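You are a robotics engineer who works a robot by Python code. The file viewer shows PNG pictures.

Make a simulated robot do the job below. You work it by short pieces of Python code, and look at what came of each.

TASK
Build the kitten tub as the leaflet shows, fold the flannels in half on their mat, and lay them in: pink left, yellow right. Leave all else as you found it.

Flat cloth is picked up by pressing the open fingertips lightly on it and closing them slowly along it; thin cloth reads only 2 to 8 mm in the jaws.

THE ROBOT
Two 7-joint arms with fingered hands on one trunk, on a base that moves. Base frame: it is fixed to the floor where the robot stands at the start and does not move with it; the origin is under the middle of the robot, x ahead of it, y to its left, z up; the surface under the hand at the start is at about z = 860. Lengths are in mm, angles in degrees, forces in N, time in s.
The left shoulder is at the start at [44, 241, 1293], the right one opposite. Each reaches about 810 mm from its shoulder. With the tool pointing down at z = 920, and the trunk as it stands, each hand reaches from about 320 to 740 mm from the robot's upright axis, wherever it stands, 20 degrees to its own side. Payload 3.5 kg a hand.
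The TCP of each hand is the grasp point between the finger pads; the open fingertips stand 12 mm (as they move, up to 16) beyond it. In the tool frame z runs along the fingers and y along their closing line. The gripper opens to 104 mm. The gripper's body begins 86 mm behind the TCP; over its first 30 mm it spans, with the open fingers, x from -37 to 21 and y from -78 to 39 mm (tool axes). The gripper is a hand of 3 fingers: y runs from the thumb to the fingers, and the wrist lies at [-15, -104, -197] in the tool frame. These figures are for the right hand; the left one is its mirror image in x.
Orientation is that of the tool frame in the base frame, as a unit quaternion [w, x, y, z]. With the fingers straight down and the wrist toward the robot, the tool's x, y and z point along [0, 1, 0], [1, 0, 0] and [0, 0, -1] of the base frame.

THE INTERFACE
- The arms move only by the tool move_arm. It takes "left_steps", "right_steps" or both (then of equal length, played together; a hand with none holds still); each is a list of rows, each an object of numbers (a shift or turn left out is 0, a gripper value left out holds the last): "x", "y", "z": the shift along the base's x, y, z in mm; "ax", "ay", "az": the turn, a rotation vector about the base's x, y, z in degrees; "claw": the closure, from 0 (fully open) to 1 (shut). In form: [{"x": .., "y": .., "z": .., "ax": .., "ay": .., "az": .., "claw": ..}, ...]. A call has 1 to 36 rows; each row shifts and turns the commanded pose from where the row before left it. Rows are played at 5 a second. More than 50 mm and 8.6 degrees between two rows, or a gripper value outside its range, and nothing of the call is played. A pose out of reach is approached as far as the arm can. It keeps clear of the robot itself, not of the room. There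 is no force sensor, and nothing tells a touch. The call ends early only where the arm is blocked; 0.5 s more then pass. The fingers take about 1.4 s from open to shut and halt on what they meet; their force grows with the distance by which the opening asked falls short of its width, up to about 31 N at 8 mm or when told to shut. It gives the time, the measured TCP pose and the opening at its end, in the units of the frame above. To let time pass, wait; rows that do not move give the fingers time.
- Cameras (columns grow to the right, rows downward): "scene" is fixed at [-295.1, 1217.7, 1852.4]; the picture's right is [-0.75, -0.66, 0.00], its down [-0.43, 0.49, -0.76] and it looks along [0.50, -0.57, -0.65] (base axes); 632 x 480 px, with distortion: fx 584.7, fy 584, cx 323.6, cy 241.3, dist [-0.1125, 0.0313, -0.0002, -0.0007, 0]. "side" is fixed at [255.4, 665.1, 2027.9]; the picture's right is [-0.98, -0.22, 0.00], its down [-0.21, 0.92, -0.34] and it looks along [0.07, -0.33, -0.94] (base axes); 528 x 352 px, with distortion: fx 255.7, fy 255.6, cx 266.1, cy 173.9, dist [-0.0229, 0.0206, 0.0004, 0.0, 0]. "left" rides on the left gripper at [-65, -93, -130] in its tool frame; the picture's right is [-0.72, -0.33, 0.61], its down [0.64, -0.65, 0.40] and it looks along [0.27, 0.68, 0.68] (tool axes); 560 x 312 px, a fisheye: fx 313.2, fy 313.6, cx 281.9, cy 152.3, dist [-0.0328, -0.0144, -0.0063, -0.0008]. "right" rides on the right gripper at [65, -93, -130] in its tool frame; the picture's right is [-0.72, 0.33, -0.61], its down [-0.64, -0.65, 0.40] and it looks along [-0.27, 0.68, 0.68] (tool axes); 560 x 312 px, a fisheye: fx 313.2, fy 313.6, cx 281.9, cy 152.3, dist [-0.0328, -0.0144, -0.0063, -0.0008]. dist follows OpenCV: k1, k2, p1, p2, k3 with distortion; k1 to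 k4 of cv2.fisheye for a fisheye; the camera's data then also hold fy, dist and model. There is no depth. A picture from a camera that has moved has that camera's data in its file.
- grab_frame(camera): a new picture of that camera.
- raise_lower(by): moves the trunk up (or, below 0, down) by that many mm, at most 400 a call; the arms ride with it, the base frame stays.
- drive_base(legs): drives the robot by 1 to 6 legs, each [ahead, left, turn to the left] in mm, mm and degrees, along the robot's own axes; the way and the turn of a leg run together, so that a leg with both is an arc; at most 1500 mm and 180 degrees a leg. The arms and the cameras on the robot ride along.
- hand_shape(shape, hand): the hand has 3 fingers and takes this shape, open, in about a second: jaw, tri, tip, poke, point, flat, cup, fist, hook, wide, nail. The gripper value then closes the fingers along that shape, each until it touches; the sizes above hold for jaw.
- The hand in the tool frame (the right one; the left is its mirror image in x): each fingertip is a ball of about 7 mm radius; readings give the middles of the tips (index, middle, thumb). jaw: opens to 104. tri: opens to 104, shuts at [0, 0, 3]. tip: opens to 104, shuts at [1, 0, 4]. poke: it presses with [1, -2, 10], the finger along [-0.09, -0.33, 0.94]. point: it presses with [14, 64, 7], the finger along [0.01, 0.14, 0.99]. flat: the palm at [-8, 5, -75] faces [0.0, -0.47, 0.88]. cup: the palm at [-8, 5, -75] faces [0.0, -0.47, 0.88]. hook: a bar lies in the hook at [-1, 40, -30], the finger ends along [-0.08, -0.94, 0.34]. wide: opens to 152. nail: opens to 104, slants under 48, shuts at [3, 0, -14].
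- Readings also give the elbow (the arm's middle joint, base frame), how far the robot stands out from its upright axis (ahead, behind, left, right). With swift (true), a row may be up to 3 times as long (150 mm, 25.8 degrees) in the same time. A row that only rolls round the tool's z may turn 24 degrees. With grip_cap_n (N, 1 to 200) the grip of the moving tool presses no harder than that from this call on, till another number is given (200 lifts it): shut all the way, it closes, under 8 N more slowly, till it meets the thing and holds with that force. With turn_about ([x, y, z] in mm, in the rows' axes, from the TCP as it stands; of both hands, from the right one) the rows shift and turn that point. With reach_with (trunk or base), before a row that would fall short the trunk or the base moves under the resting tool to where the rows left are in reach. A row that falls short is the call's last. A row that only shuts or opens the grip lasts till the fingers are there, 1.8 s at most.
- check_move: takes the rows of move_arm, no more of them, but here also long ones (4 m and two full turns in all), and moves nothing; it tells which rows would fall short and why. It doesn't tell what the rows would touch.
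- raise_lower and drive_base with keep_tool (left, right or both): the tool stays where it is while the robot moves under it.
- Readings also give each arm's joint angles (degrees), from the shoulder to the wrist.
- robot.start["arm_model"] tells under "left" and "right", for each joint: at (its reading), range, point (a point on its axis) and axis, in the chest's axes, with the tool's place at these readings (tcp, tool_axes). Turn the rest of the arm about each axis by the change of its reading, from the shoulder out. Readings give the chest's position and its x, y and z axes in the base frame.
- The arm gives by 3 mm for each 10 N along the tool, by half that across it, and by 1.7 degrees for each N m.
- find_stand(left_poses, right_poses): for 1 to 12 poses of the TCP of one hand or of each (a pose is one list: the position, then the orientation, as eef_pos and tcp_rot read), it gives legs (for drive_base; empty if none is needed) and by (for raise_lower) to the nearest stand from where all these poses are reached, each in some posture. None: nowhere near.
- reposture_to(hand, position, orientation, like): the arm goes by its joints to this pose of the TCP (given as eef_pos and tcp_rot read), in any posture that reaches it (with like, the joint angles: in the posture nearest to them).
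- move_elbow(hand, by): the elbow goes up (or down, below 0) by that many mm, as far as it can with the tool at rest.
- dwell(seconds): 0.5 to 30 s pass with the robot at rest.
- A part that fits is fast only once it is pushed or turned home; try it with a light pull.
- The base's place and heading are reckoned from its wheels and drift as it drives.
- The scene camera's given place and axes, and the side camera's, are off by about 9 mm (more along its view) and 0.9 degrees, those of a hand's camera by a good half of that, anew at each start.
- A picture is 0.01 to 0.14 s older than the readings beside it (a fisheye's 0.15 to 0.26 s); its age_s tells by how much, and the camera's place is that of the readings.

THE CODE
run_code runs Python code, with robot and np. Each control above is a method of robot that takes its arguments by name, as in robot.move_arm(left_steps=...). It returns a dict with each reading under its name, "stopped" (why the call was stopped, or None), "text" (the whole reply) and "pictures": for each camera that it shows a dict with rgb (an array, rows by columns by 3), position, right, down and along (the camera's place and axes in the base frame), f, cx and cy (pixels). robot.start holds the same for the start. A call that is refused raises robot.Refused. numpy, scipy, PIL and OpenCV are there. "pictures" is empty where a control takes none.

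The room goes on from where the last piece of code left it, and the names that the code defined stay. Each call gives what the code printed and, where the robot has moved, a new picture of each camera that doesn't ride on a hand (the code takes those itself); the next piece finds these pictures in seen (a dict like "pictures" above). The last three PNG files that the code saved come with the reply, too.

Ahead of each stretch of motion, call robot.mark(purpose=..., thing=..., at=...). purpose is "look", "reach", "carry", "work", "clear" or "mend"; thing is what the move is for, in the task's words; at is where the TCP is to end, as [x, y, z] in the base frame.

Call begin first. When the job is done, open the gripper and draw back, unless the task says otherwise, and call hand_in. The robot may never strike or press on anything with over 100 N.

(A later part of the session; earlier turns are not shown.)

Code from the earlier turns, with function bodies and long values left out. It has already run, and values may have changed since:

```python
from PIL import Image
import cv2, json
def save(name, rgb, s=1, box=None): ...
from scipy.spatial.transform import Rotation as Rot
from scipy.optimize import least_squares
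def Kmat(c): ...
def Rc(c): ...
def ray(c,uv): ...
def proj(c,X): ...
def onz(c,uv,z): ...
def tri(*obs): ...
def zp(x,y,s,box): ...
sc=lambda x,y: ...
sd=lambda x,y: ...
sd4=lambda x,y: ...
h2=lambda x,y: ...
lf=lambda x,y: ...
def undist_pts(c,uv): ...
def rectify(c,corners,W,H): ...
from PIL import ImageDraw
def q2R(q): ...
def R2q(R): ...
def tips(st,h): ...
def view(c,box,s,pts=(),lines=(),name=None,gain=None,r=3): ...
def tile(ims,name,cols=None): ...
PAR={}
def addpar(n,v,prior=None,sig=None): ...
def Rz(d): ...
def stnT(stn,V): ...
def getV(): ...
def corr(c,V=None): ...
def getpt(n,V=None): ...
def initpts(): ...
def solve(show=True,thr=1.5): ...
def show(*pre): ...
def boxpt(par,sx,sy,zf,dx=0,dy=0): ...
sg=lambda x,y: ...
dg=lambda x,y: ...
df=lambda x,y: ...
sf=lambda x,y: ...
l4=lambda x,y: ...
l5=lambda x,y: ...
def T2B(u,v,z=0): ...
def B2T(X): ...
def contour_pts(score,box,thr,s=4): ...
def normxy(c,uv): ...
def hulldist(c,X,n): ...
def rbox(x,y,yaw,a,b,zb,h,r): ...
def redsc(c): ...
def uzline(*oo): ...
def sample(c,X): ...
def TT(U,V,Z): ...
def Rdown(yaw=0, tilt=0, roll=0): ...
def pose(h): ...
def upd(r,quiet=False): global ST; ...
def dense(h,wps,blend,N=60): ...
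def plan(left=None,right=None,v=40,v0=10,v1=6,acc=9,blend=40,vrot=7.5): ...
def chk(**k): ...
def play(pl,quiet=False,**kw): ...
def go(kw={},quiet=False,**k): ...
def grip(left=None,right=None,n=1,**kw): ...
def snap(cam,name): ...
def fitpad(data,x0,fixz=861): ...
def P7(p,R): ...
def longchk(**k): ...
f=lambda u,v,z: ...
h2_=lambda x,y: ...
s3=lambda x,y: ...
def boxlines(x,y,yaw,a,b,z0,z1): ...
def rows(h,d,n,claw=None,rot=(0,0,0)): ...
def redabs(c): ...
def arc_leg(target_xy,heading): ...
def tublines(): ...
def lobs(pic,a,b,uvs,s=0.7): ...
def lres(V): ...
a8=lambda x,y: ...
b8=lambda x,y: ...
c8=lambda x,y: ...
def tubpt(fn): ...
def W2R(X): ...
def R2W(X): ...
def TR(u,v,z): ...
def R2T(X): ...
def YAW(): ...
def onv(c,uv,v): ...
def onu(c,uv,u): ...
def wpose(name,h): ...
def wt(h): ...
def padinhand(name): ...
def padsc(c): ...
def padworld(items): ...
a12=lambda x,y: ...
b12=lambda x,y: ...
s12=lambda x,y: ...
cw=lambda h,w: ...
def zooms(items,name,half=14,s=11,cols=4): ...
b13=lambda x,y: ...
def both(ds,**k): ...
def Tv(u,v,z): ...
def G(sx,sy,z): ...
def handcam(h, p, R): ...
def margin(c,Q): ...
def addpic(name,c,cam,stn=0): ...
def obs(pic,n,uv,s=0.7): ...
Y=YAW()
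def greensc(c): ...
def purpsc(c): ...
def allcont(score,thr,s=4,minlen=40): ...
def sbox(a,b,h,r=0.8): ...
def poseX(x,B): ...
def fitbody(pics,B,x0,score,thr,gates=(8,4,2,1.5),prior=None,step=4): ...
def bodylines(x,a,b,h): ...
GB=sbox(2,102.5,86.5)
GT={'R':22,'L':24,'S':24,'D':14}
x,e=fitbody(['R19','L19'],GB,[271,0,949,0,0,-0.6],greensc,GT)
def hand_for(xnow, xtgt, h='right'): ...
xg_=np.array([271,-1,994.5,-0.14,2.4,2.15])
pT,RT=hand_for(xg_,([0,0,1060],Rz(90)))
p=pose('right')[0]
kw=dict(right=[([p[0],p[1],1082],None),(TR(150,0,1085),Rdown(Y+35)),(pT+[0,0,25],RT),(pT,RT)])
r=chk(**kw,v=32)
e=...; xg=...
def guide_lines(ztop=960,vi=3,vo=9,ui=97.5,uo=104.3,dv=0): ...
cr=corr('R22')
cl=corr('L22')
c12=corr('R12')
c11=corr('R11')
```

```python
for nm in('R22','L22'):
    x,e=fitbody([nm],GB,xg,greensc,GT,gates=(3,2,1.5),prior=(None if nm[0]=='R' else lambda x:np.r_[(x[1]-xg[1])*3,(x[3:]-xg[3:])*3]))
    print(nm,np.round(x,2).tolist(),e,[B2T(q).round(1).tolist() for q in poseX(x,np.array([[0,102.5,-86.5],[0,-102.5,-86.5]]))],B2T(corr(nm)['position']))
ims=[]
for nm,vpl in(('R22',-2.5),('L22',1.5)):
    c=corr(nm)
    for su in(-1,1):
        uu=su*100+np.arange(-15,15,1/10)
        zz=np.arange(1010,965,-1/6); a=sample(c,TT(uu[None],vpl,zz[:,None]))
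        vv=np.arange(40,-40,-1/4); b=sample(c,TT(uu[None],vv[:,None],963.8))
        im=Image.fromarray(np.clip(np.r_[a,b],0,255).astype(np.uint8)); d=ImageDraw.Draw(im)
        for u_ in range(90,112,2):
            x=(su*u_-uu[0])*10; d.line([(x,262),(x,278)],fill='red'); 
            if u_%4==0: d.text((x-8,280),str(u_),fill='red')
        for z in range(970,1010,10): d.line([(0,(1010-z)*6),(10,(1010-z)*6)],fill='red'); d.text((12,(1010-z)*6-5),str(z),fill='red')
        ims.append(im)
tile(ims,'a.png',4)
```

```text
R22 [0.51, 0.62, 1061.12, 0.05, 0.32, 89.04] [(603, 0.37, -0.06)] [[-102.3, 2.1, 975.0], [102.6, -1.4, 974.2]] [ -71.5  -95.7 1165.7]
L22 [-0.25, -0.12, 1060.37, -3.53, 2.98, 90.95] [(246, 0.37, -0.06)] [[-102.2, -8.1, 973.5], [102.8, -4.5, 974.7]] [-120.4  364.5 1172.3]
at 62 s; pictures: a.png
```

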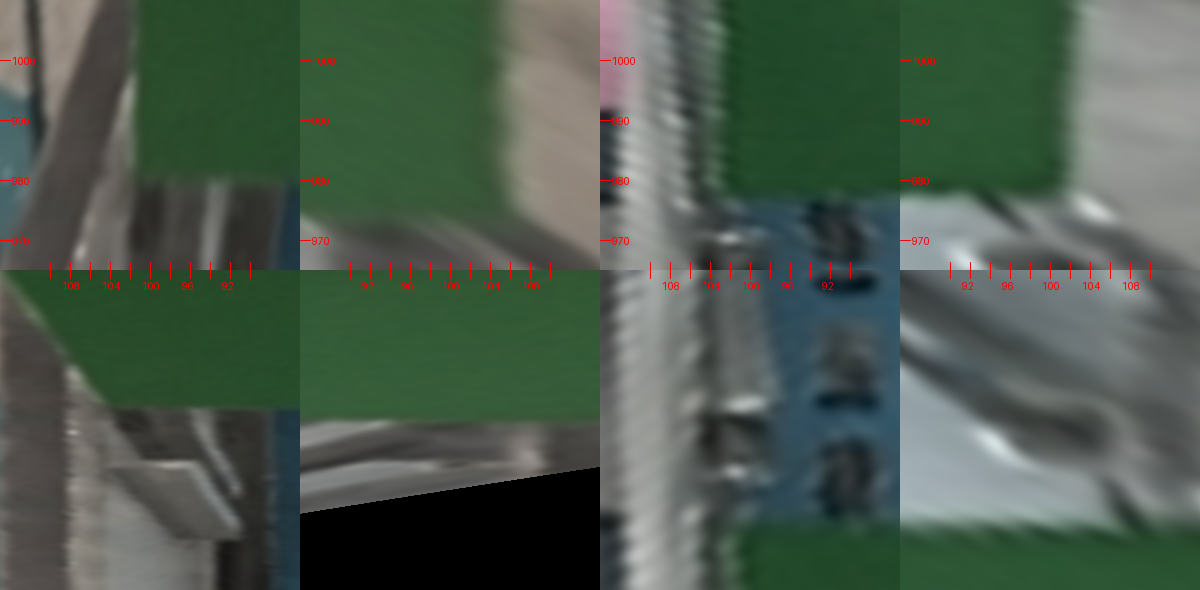

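```python
p,R=pose('right'); R2=Rz(0.75)@R; d=Tv(0.4,-0.7,0)
go(right=[(p+d+[0,0,-6],R2),(p+d+[0,0,-32],R2)],v=7,v0=5,v1=6,blend=3)
cr=snap('right','R23'); cl=snap('left','L23')
xg,e=fitbody(['R23'],GB,[0.5,0,1029,0,0.3,89.8],greensc,GT,gates=(4,2,1.5)); print(np.round(xg,2).tolist(),e,R2T(pose('right')[0]))
view(cr,(0,0,560,312),2.3,name='a.png'); view(cl,(280,0,560,200),4.5,name='b.png')
```

```text
left [ 315.8  569.6 1093.3] yaw -44.3 z [0.282, -0.27, -0.921] w 39.7 q [25.5, 40.4, -22.7, 136.4, 56.8, -66.0, 2.5]
right [ 345.6  276.7 1013.1] yaw 96.7 z [-0.006, 0.04, -0.999] w 0.0 q [33.5, 47.9, -28.2, 113.8, 87.8, -83.3, -44.8]
t 63.3 base [-64.0, 406.4, 9.0] chest [-38.9, 411.2, 1293.7]
[0.1, 0.19, 1028.99, 0.26, -0.79, 89.27] [(553, 0.47, -0.08)] [  -0.5    1.6 1013.1]
at 63 s; pictures: scene, side, a.png, b.png
```

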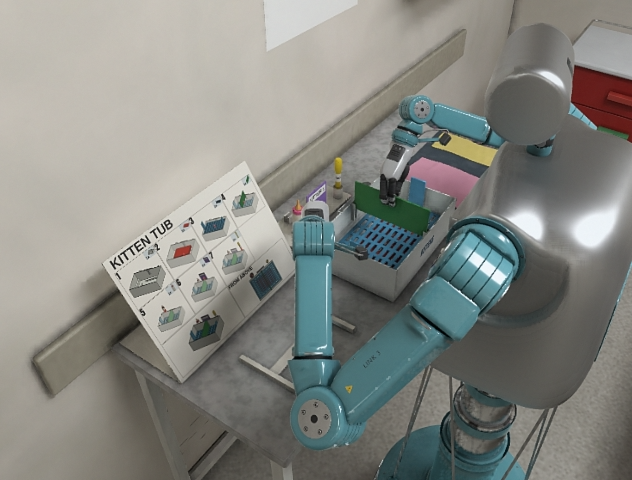

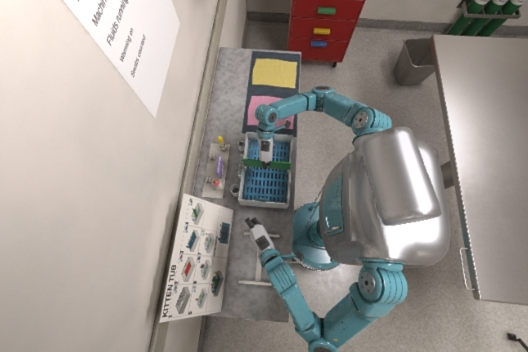

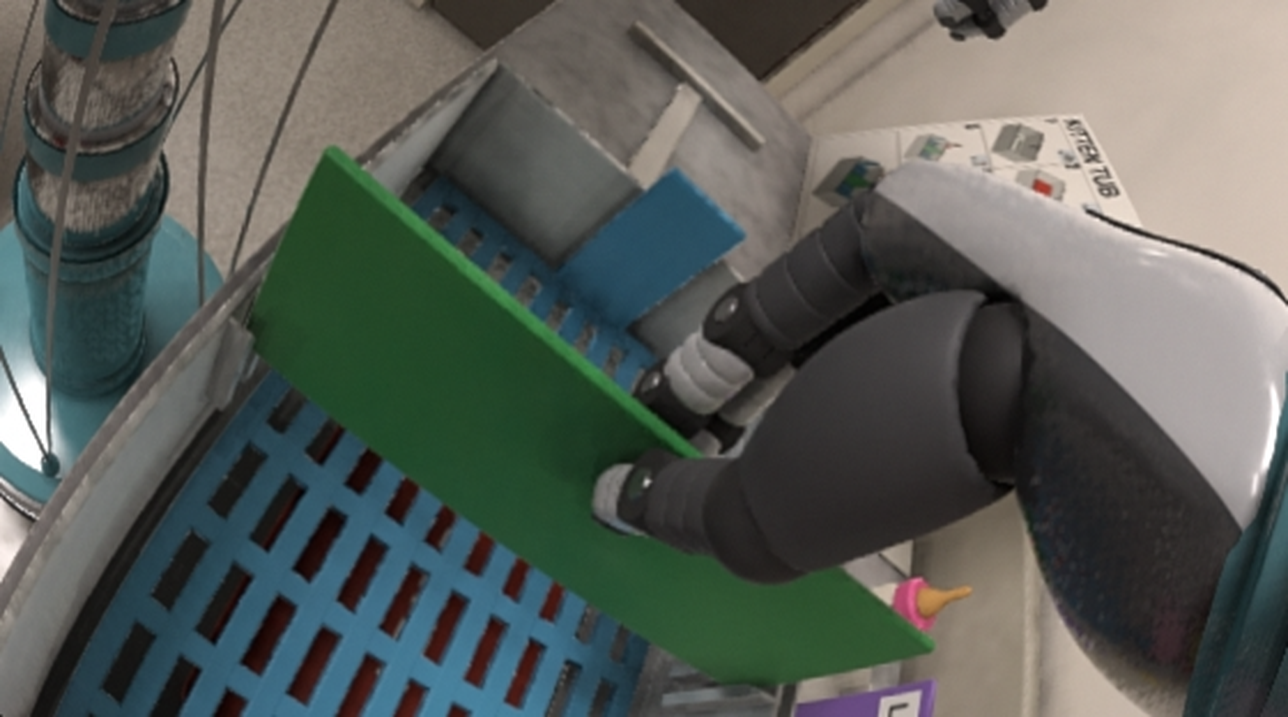

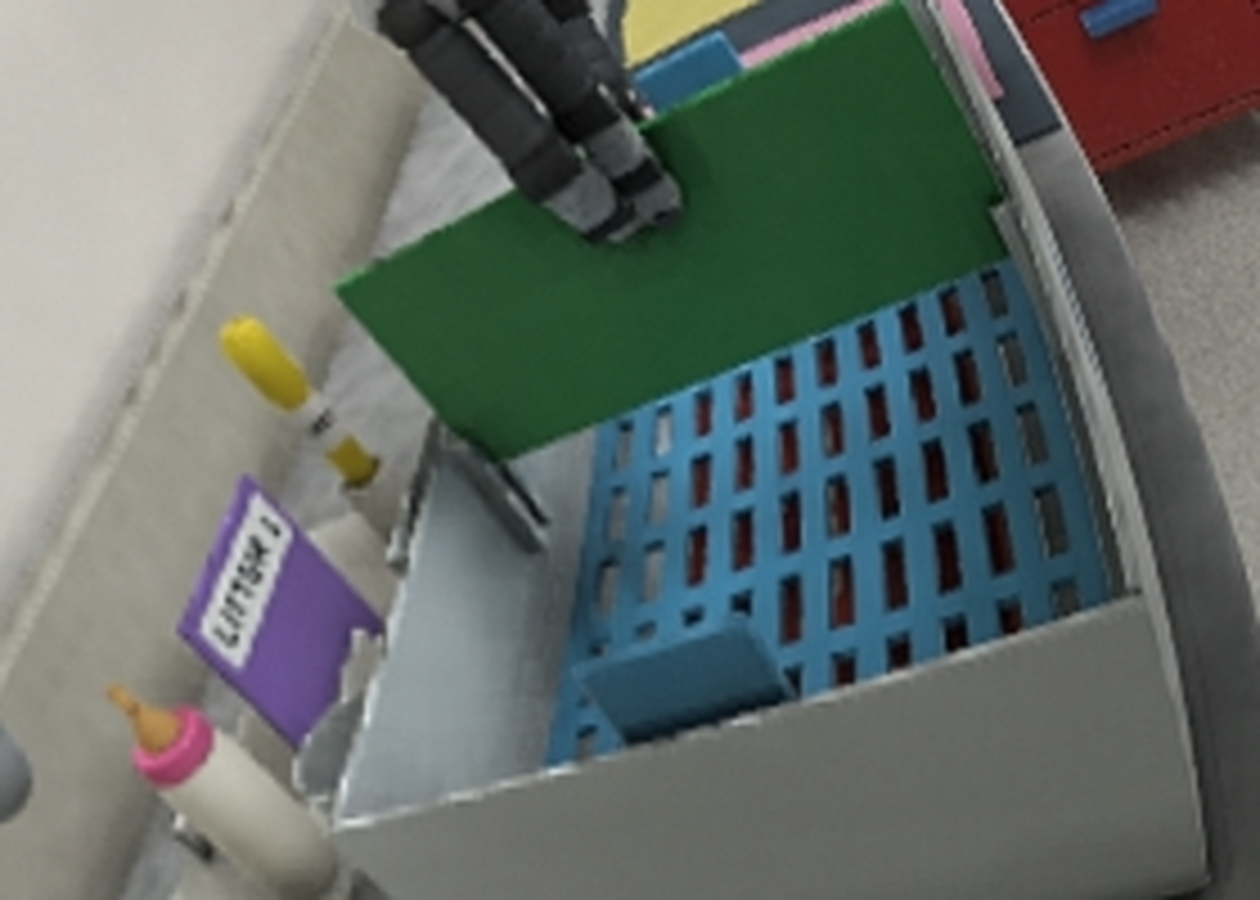

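```python
p,R=pose('right')
go(right=[(p+[0,0,-50.5],)],v=11,v0=7,v1=2.5,acc=2.5)
cr=snap('right','R24'); cl=snap('left','L24')
xg,e=fitbody(['R24'],GB,[0.1,0,980,0,-0.5,89.5],greensc,GT,gates=(4,2,1.5)); print(np.round(xg,2).tolist(),e,R2T(pose('right')[0]),'aim z',p[2]-50.5)
view(cr,(0,0,560,312),2.3,name='a.png'); view(cl,(280,0,560,200),4.5,name='b.png')
```

```text
left [ 315.6  569.6 1093.5] yaw -44.3 z [0.282, -0.27, -0.921] w 39.7 q [25.5, 40.4, -22.7, 136.4, 56.8, -66.0, 2.5]
right [345.  276.7 964.9] yaw 96.5 z [-0.007, 0.044, -0.999] w 0.0 q [28.6, 46.9, -30.1, 110.1, 84.3, -78.6, -50.6]
t 64.9 base [-63.9, 406.4, 9.0] chest [-39.2, 411.2, 1293.8]
[3.03, -0.02, 981.27, 1.4, -1.14, 89.78] [(445, 0.61, -0.07)] [ -1.1   1.6 964.9] aim z 962.6
at 65 s; pictures: scene, side, a.png, b.png
```

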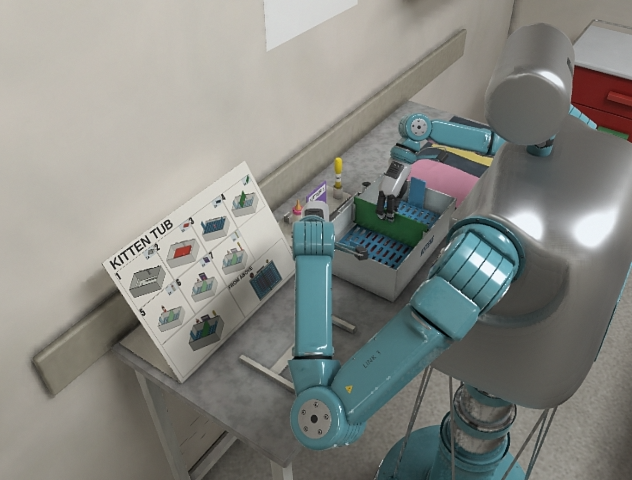

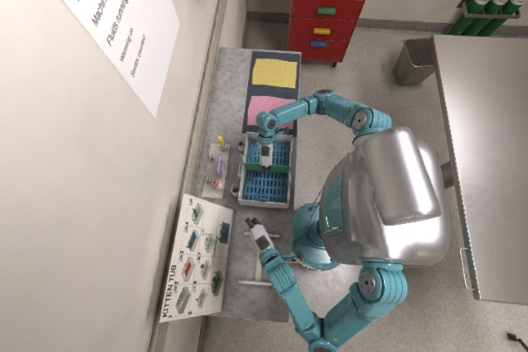

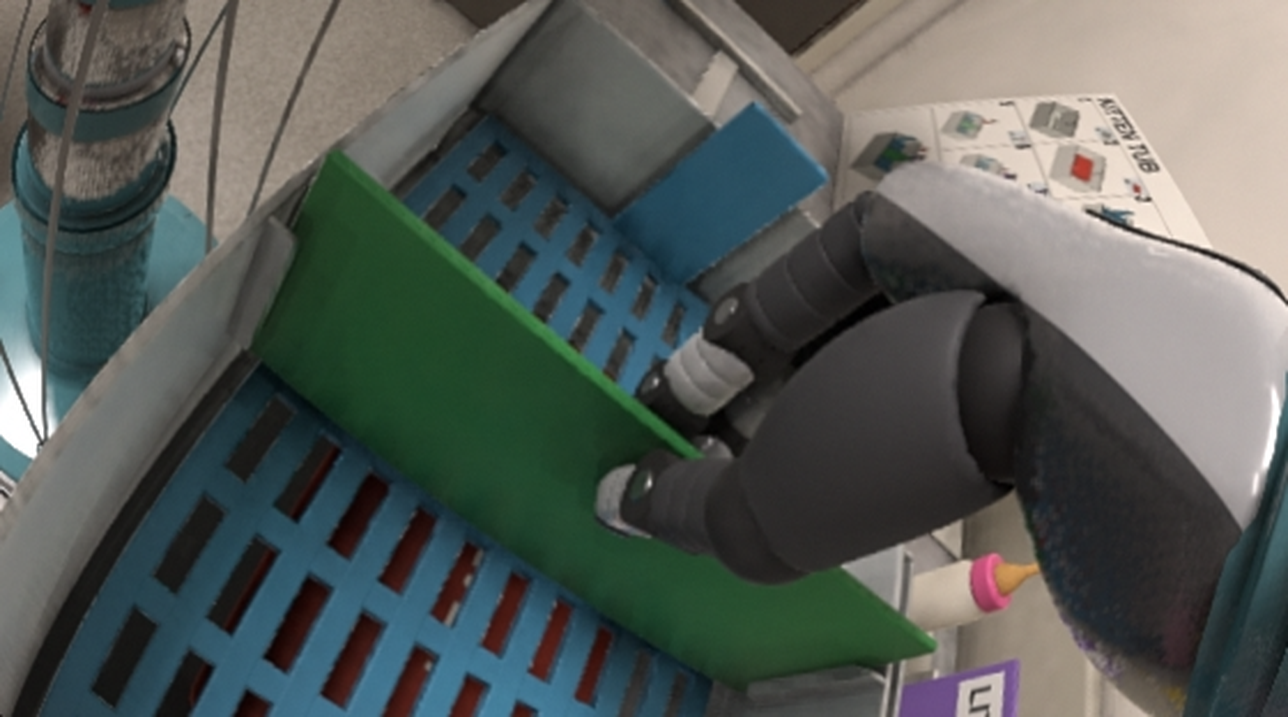

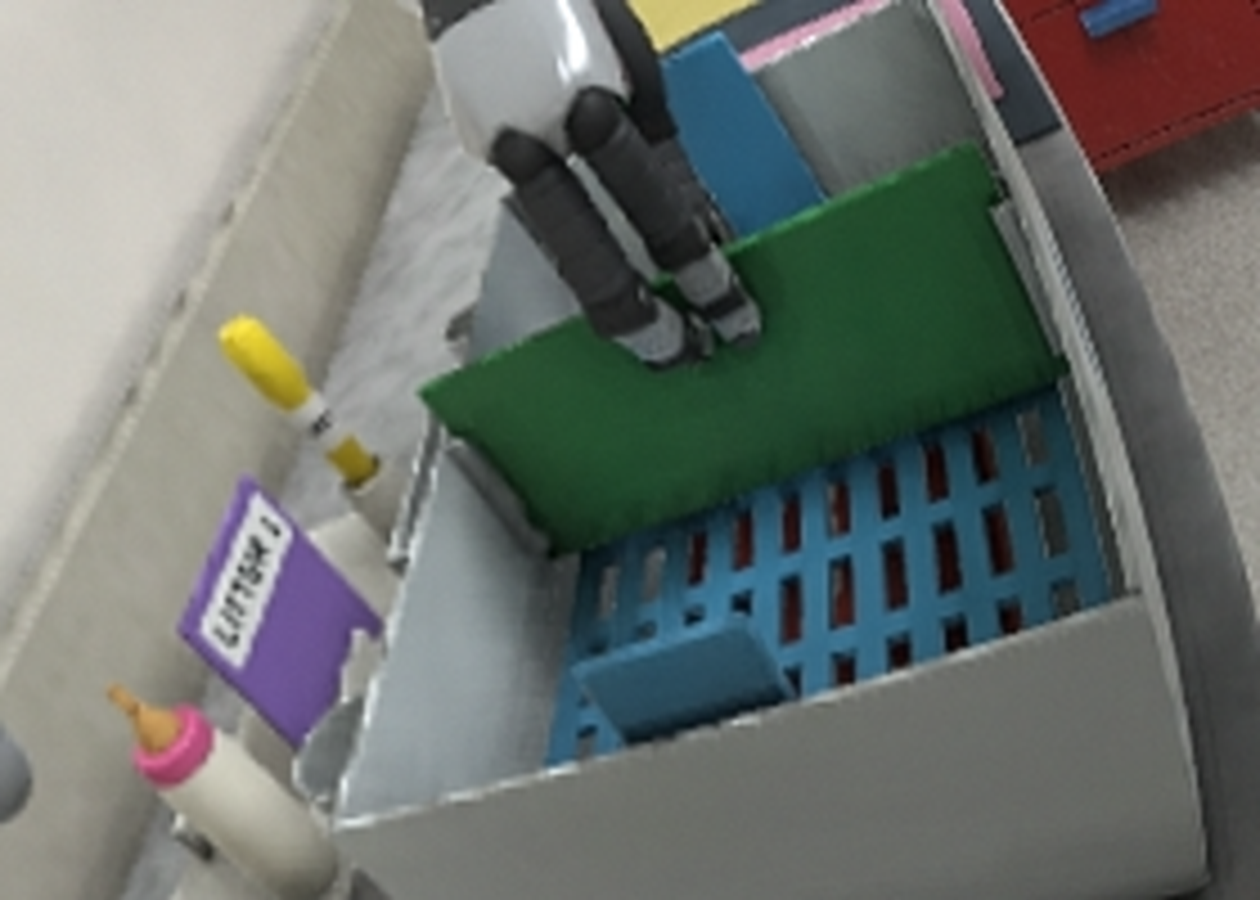

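```python
def circ(u,v,z,r,n=24): return [T2B(u+r*np.cos(a),v+r*np.sin(a),z) for a in np.linspace(0,2*np.pi,n+1)]
def around(pic,X,half,s,**k):
    c=corr(pic); u=proj(c,X); x0,y0=int(round(u[0]))-half,int(round(u[1]))-half
    im=view(c,(x0,y0,x0+2*half,y0+2*half),s,**k); ImageDraw.Draw(im).text((3,3),'%s %d %d'%(pic,x0,y0),fill='yellow'); return im
def multi(pics,X,mm,name,W=400,cols=3,**k):
    ims=[]
    for pic in pics:
        c=corr(pic); half=max(6,int(round(mm*c['f']/np.linalg.norm(c['position']-X)))); ims.append(around(pic,X,half,W/(2*half),**k))
    tile(ims,name,cols)
cupl=[circ(130,95,950,22),circ(130,95,895,22)]
multi(['S12','D12','R12','L16','L17','L18','L19','L0','R19'],T2B(130,95,930),55,'a.png',lines=cupl)
botl=[circ(217.2,88.5,863,16.5),circ(217.2,88.5,936,16.5),circ(217.2,88.5,949,15)]
multi(['S12','R12','L16','L18','L19','R19','R20','R21','R8'],T2B(217,88.5,920),75,'b.png',lines=botl)
```

```text
at 65 s; pictures: a.png, b.png
```

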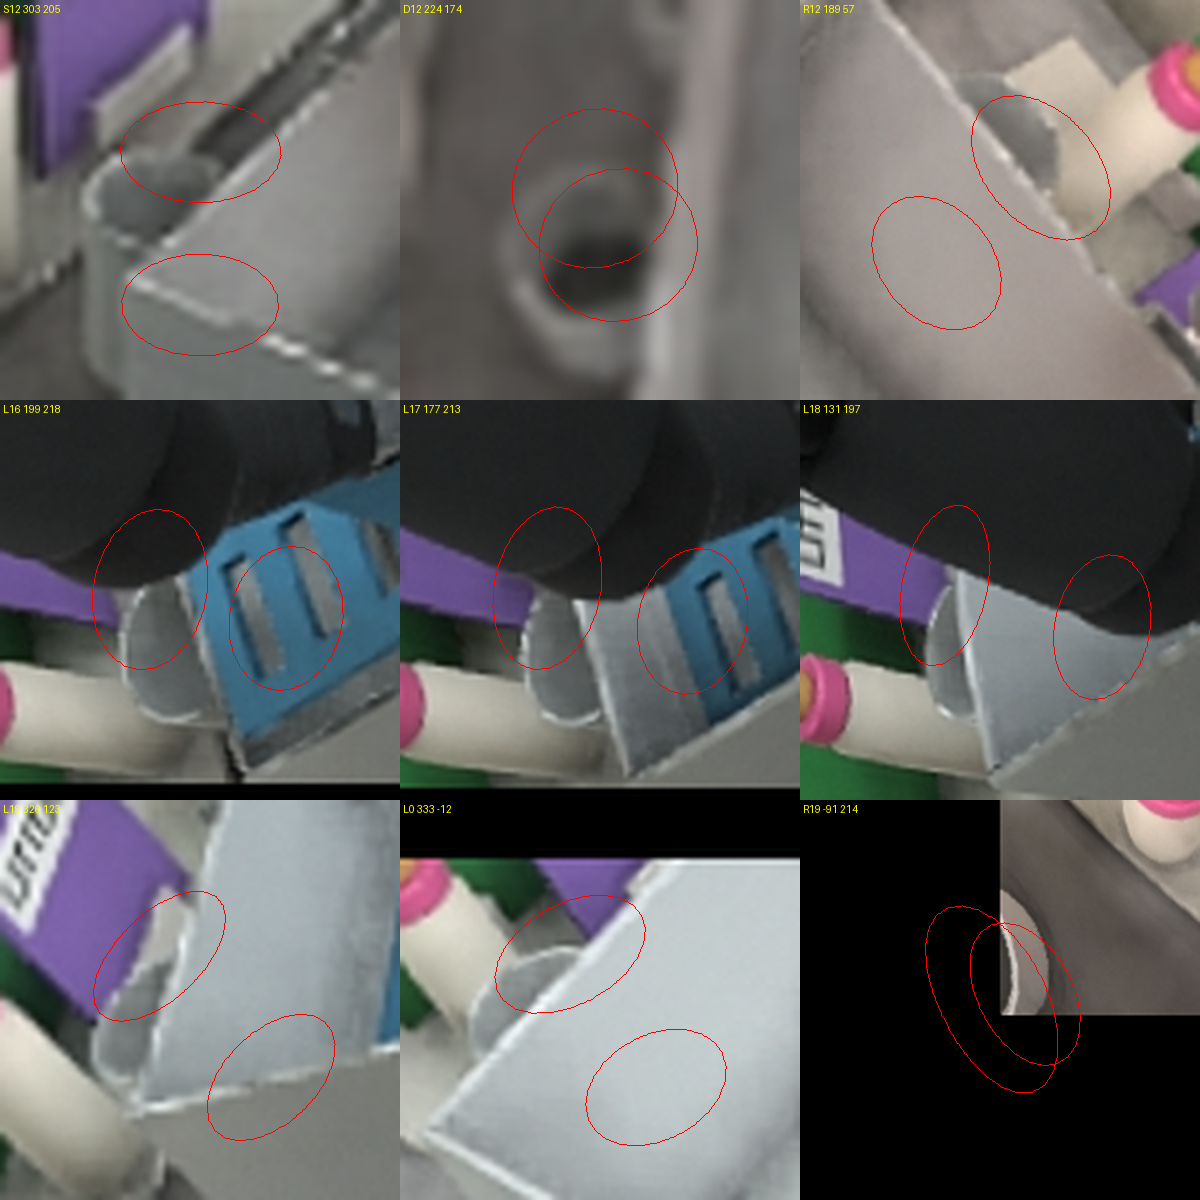

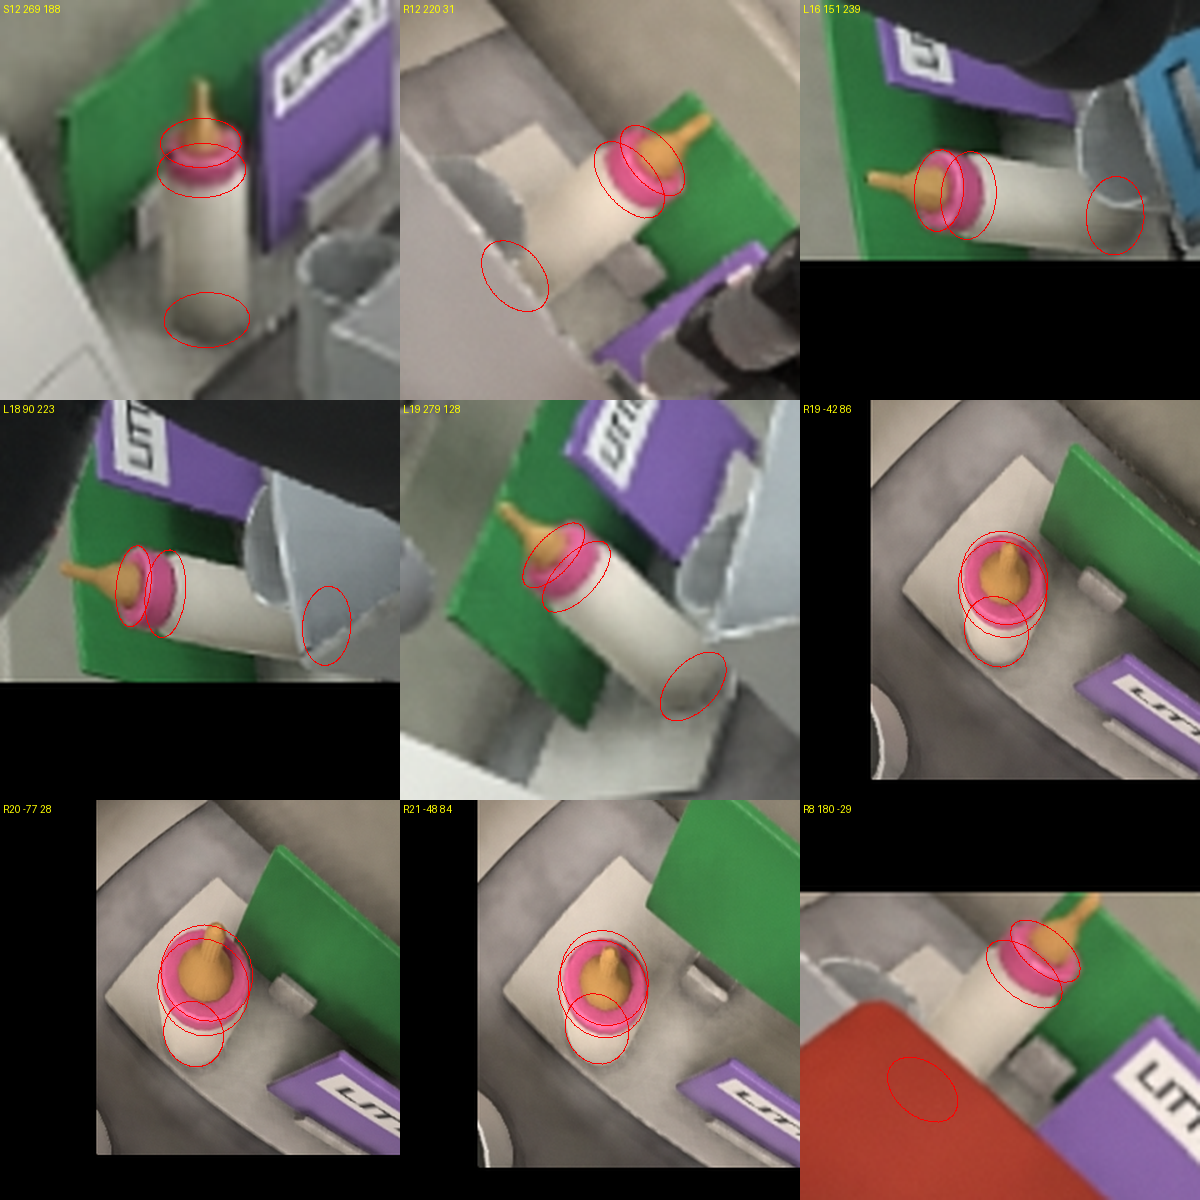

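```python
def multipick(pics,X,mm,pts,W=400,cols=3):
    out=[]
    for k,pic in enumerate(pics):
        if pic not in pts: continue
        c=corr(pic); half=max(6,int(round(mm*c['f']/np.linalg.norm(c['position']-X)))); u=proj(c,X); x0,y0=int(round(u[0]))-half,int(round(u[1]))-half
        out.append((c,np.array([zp(x-(k%cols)*W,y-(k//cols)*W,W/(2*half),(x0,y0)) for x,y in pts[pic]])))
    return out
def fitcirc(dat,x0):
    def f(x):
        r=[]
        for c,uv in dat:
            C=proj(c,np.array(circ(*x,n=240))); d=np.linalg.norm(uv[:,None]-C[None],axis=2); i=np.clip(d.argmin(1),0,239)
            t=C[i+1]-C[i]; t/=np.linalg.norm(t,axis=1)[:,None]; e=uv-C[i]; r.append(e[:,0]*t[:,1]-e[:,1]*t[:,0])
        return np.concatenate(r)
    s=least_squares(f,x0,loss='soft_l1',diff_step=1e-4); return s.x,np.round(s.fun,1)
dat=multipick(['S12','D12','R12','L16','L17','L18','L19','L0','R19'],T2B(130,95,930),55,dict(
 S12=[(85,200),(110,163),(160,152),(215,162),(105,232),(135,245)],L16=[(122,650),(130,605),(150,585),(135,700),(170,722),(200,715)],
 L17=[(525,655),(533,612),(545,710),(575,724),(600,718)],L18=[(928,650),(935,610),(950,585),(940,700),(965,717)],L19=[(95,1050),(110,1078),(130,1088),(120,1000),(150,965)],
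 L0=[(470,1020),(490,978),(540,952),(578,948),(480,1050)],R12=[(955,75),(990,73),(1030,100),(1057,145),(1057,185)],D12=[(503,250),(520,300),(570,325),(620,310),(530,185),(600,165)],R19=[(1005,930),(1016,970),(1010,1005)]))
cup,e=fitcirc(dat,[131,108,942,21]); print(cup,e)
cupl=[circ(*cup),circ(cup[0],cup[1],885,cup[3]-1)]
multi(['S12','D12','R12','L16','L17','L18','L19','R20','R19'],T2B(130,105,915),55,'a.png',lines=cupl)
pl_=[[T2B(a,b,z) for a,b in[(108,47),(118,47),(118,-47),(108,-47)]] for z in(955,)]
multi(['S12','D12','R12','L19','L22','L24','R23','R24','S0'],T2B(113,0,950),65,'b.png',lines=pl_)
multi(['S0','D0','R16','R17','R18','L19','L24','L13','L15'],T2B(122,-110,930),45,'c.png',lines=[circ(122,-110,945,13)])
```

```text
[131.8 109.8 942.5  21.1] [-0.3 -0.2  0.2  0.  -0.1 -0.  -0.1 -0.1  0.   0.4 -0.5 -0.5  0.7 -0.   0.4  0.4 -0.4 -0.4 -1.   0.2 -0.5 -0.2 -0.2  0.4  0.4  0.4 -0.3 -1.3  0.1
 -0.3  0.1  0.9  1.   0.3  0.3 -1.4  0.6 -0.6 -0.7 -1.7 -0.8 -0.6  0.5  0.  -0.3  1.9]
at 65 s; pictures: a.png, b.png, c.png
```

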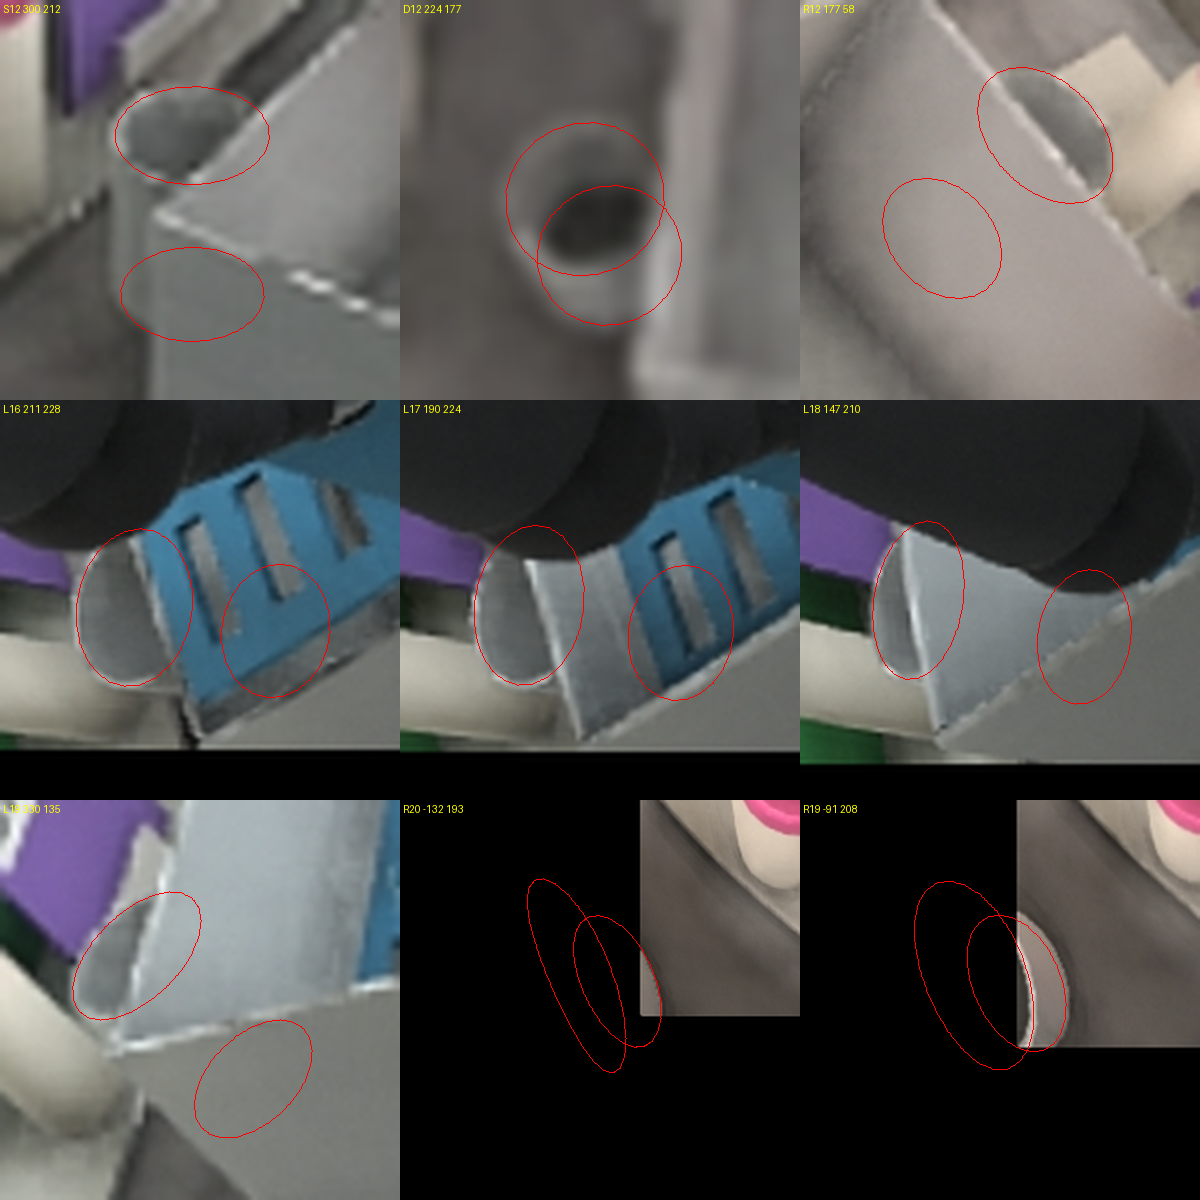

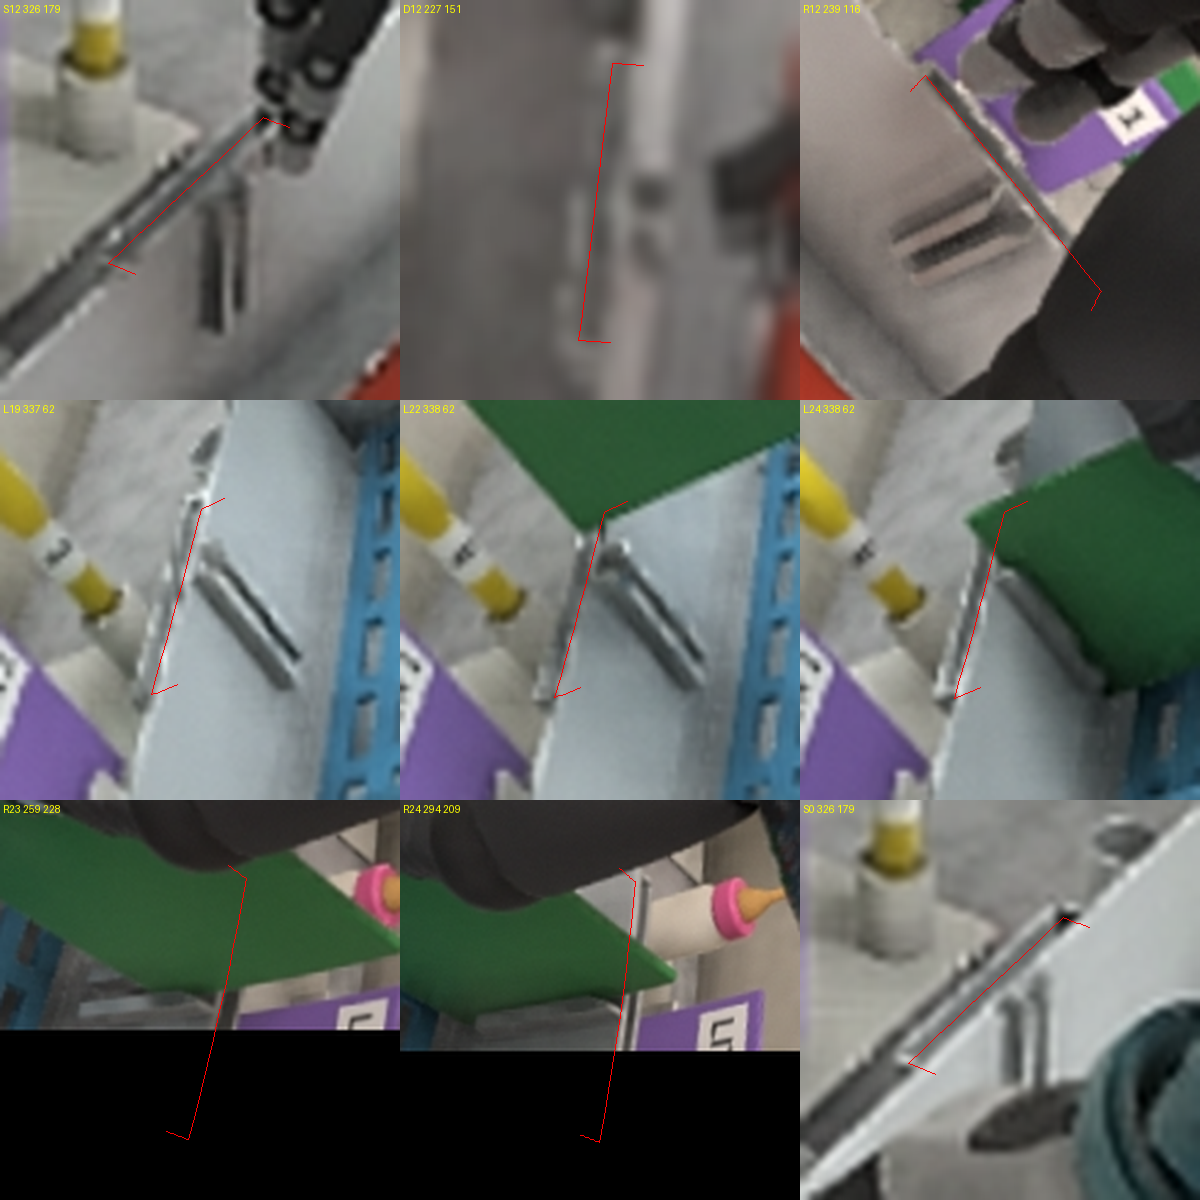

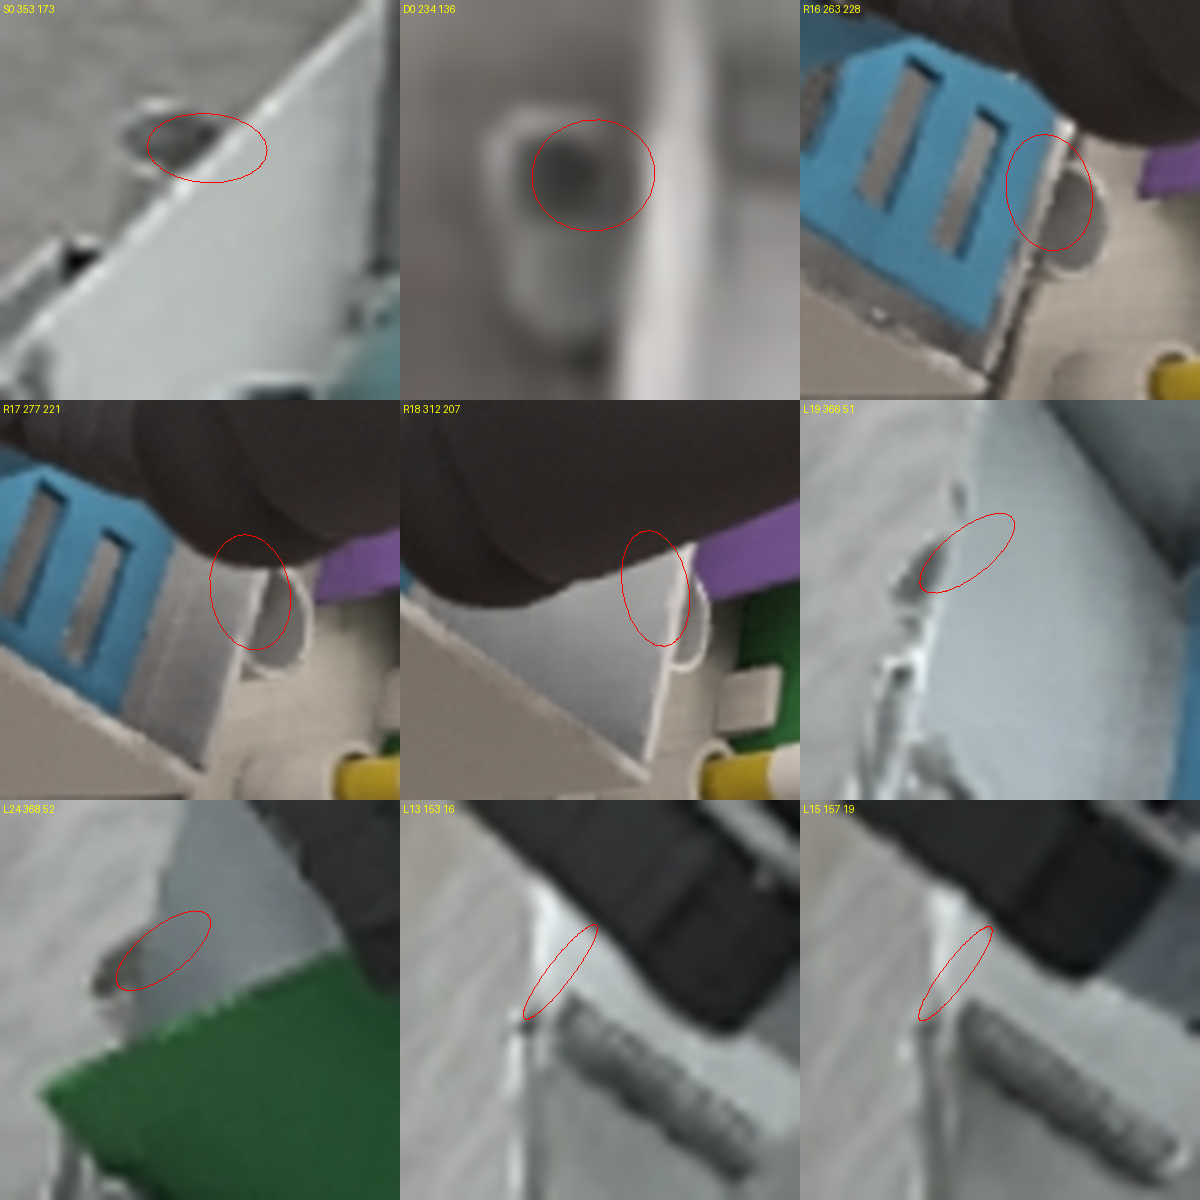

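```python
robot.mark(purpose='clear',thing='green divider',at=[float(v) for v in TR(0,0,1005)])
grip(right=cw('right',28),quiet=True)
p,R=pose('right'); Rb=Rdown(Y+35); pb=TR(217.2,88.5,0)+2*Rb[:,0]; pb[2]=0
kw=dict(right=[(p+[0,0,42],None),(TR(120,45,1035),Rdown(Y+60),cw('right',50)),(pb+[0,0,1010],Rb,cw('right',54)),(pb+[0,0,944.5],Rb)])
r=chk(**kw)
if 'short' not in r['text']:
    robot.mark(purpose='reach',thing='bottle',at=[float(v) for v in pb+[0,0,944.5]])
    go(**kw,v=36,v1=4,acc=7,blend=[18,40,22])
    cr=snap('right','R25'); cl=snap('left','L25'); print(R2T(pose('right')[0]),[B2T(t).round(1).tolist() for t in wt('right')])
    view(cr,(0,0,560,312),2.3,wt('right'),botl,name='a.png'); view(cl,(240,0,560,240),4,wt('right'),name='b.png')
```

```text
rows [13]
every row is in reach
right fingertips at the last pose, as now bent (base frame): [[557.0, 417.0, 940.0], [570.0, 404.0, 940.0], [531.0, 382.0, 941.0]]
left [ 315.8  569.6 1093.3] yaw -44.3 z [0.282, -0.27, -0.921] w 39.7 q [25.5, 40.4, -22.7, 136.4, 56.8, -66.0, 2.5]
right [546.8 397.2 944.9] yaw 43.7 z [-0.007, 0.003, -1.0] w 53.3 q [51.5, 16.2, -41.8, 70.5, 42.7, -64.0, -3.7]
t 69.6 base [-64.0, 406.4, 9.0] chest [-39.0, 411.2, 1293.7]
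[216.6  90.2 944.9] [[240.8, 114.1, 940.9], [250.8, 101.0, 939.8], [188.0, 70.7, 941.9]]
at 70 s; pictures: scene, side, a.png, b.png
```

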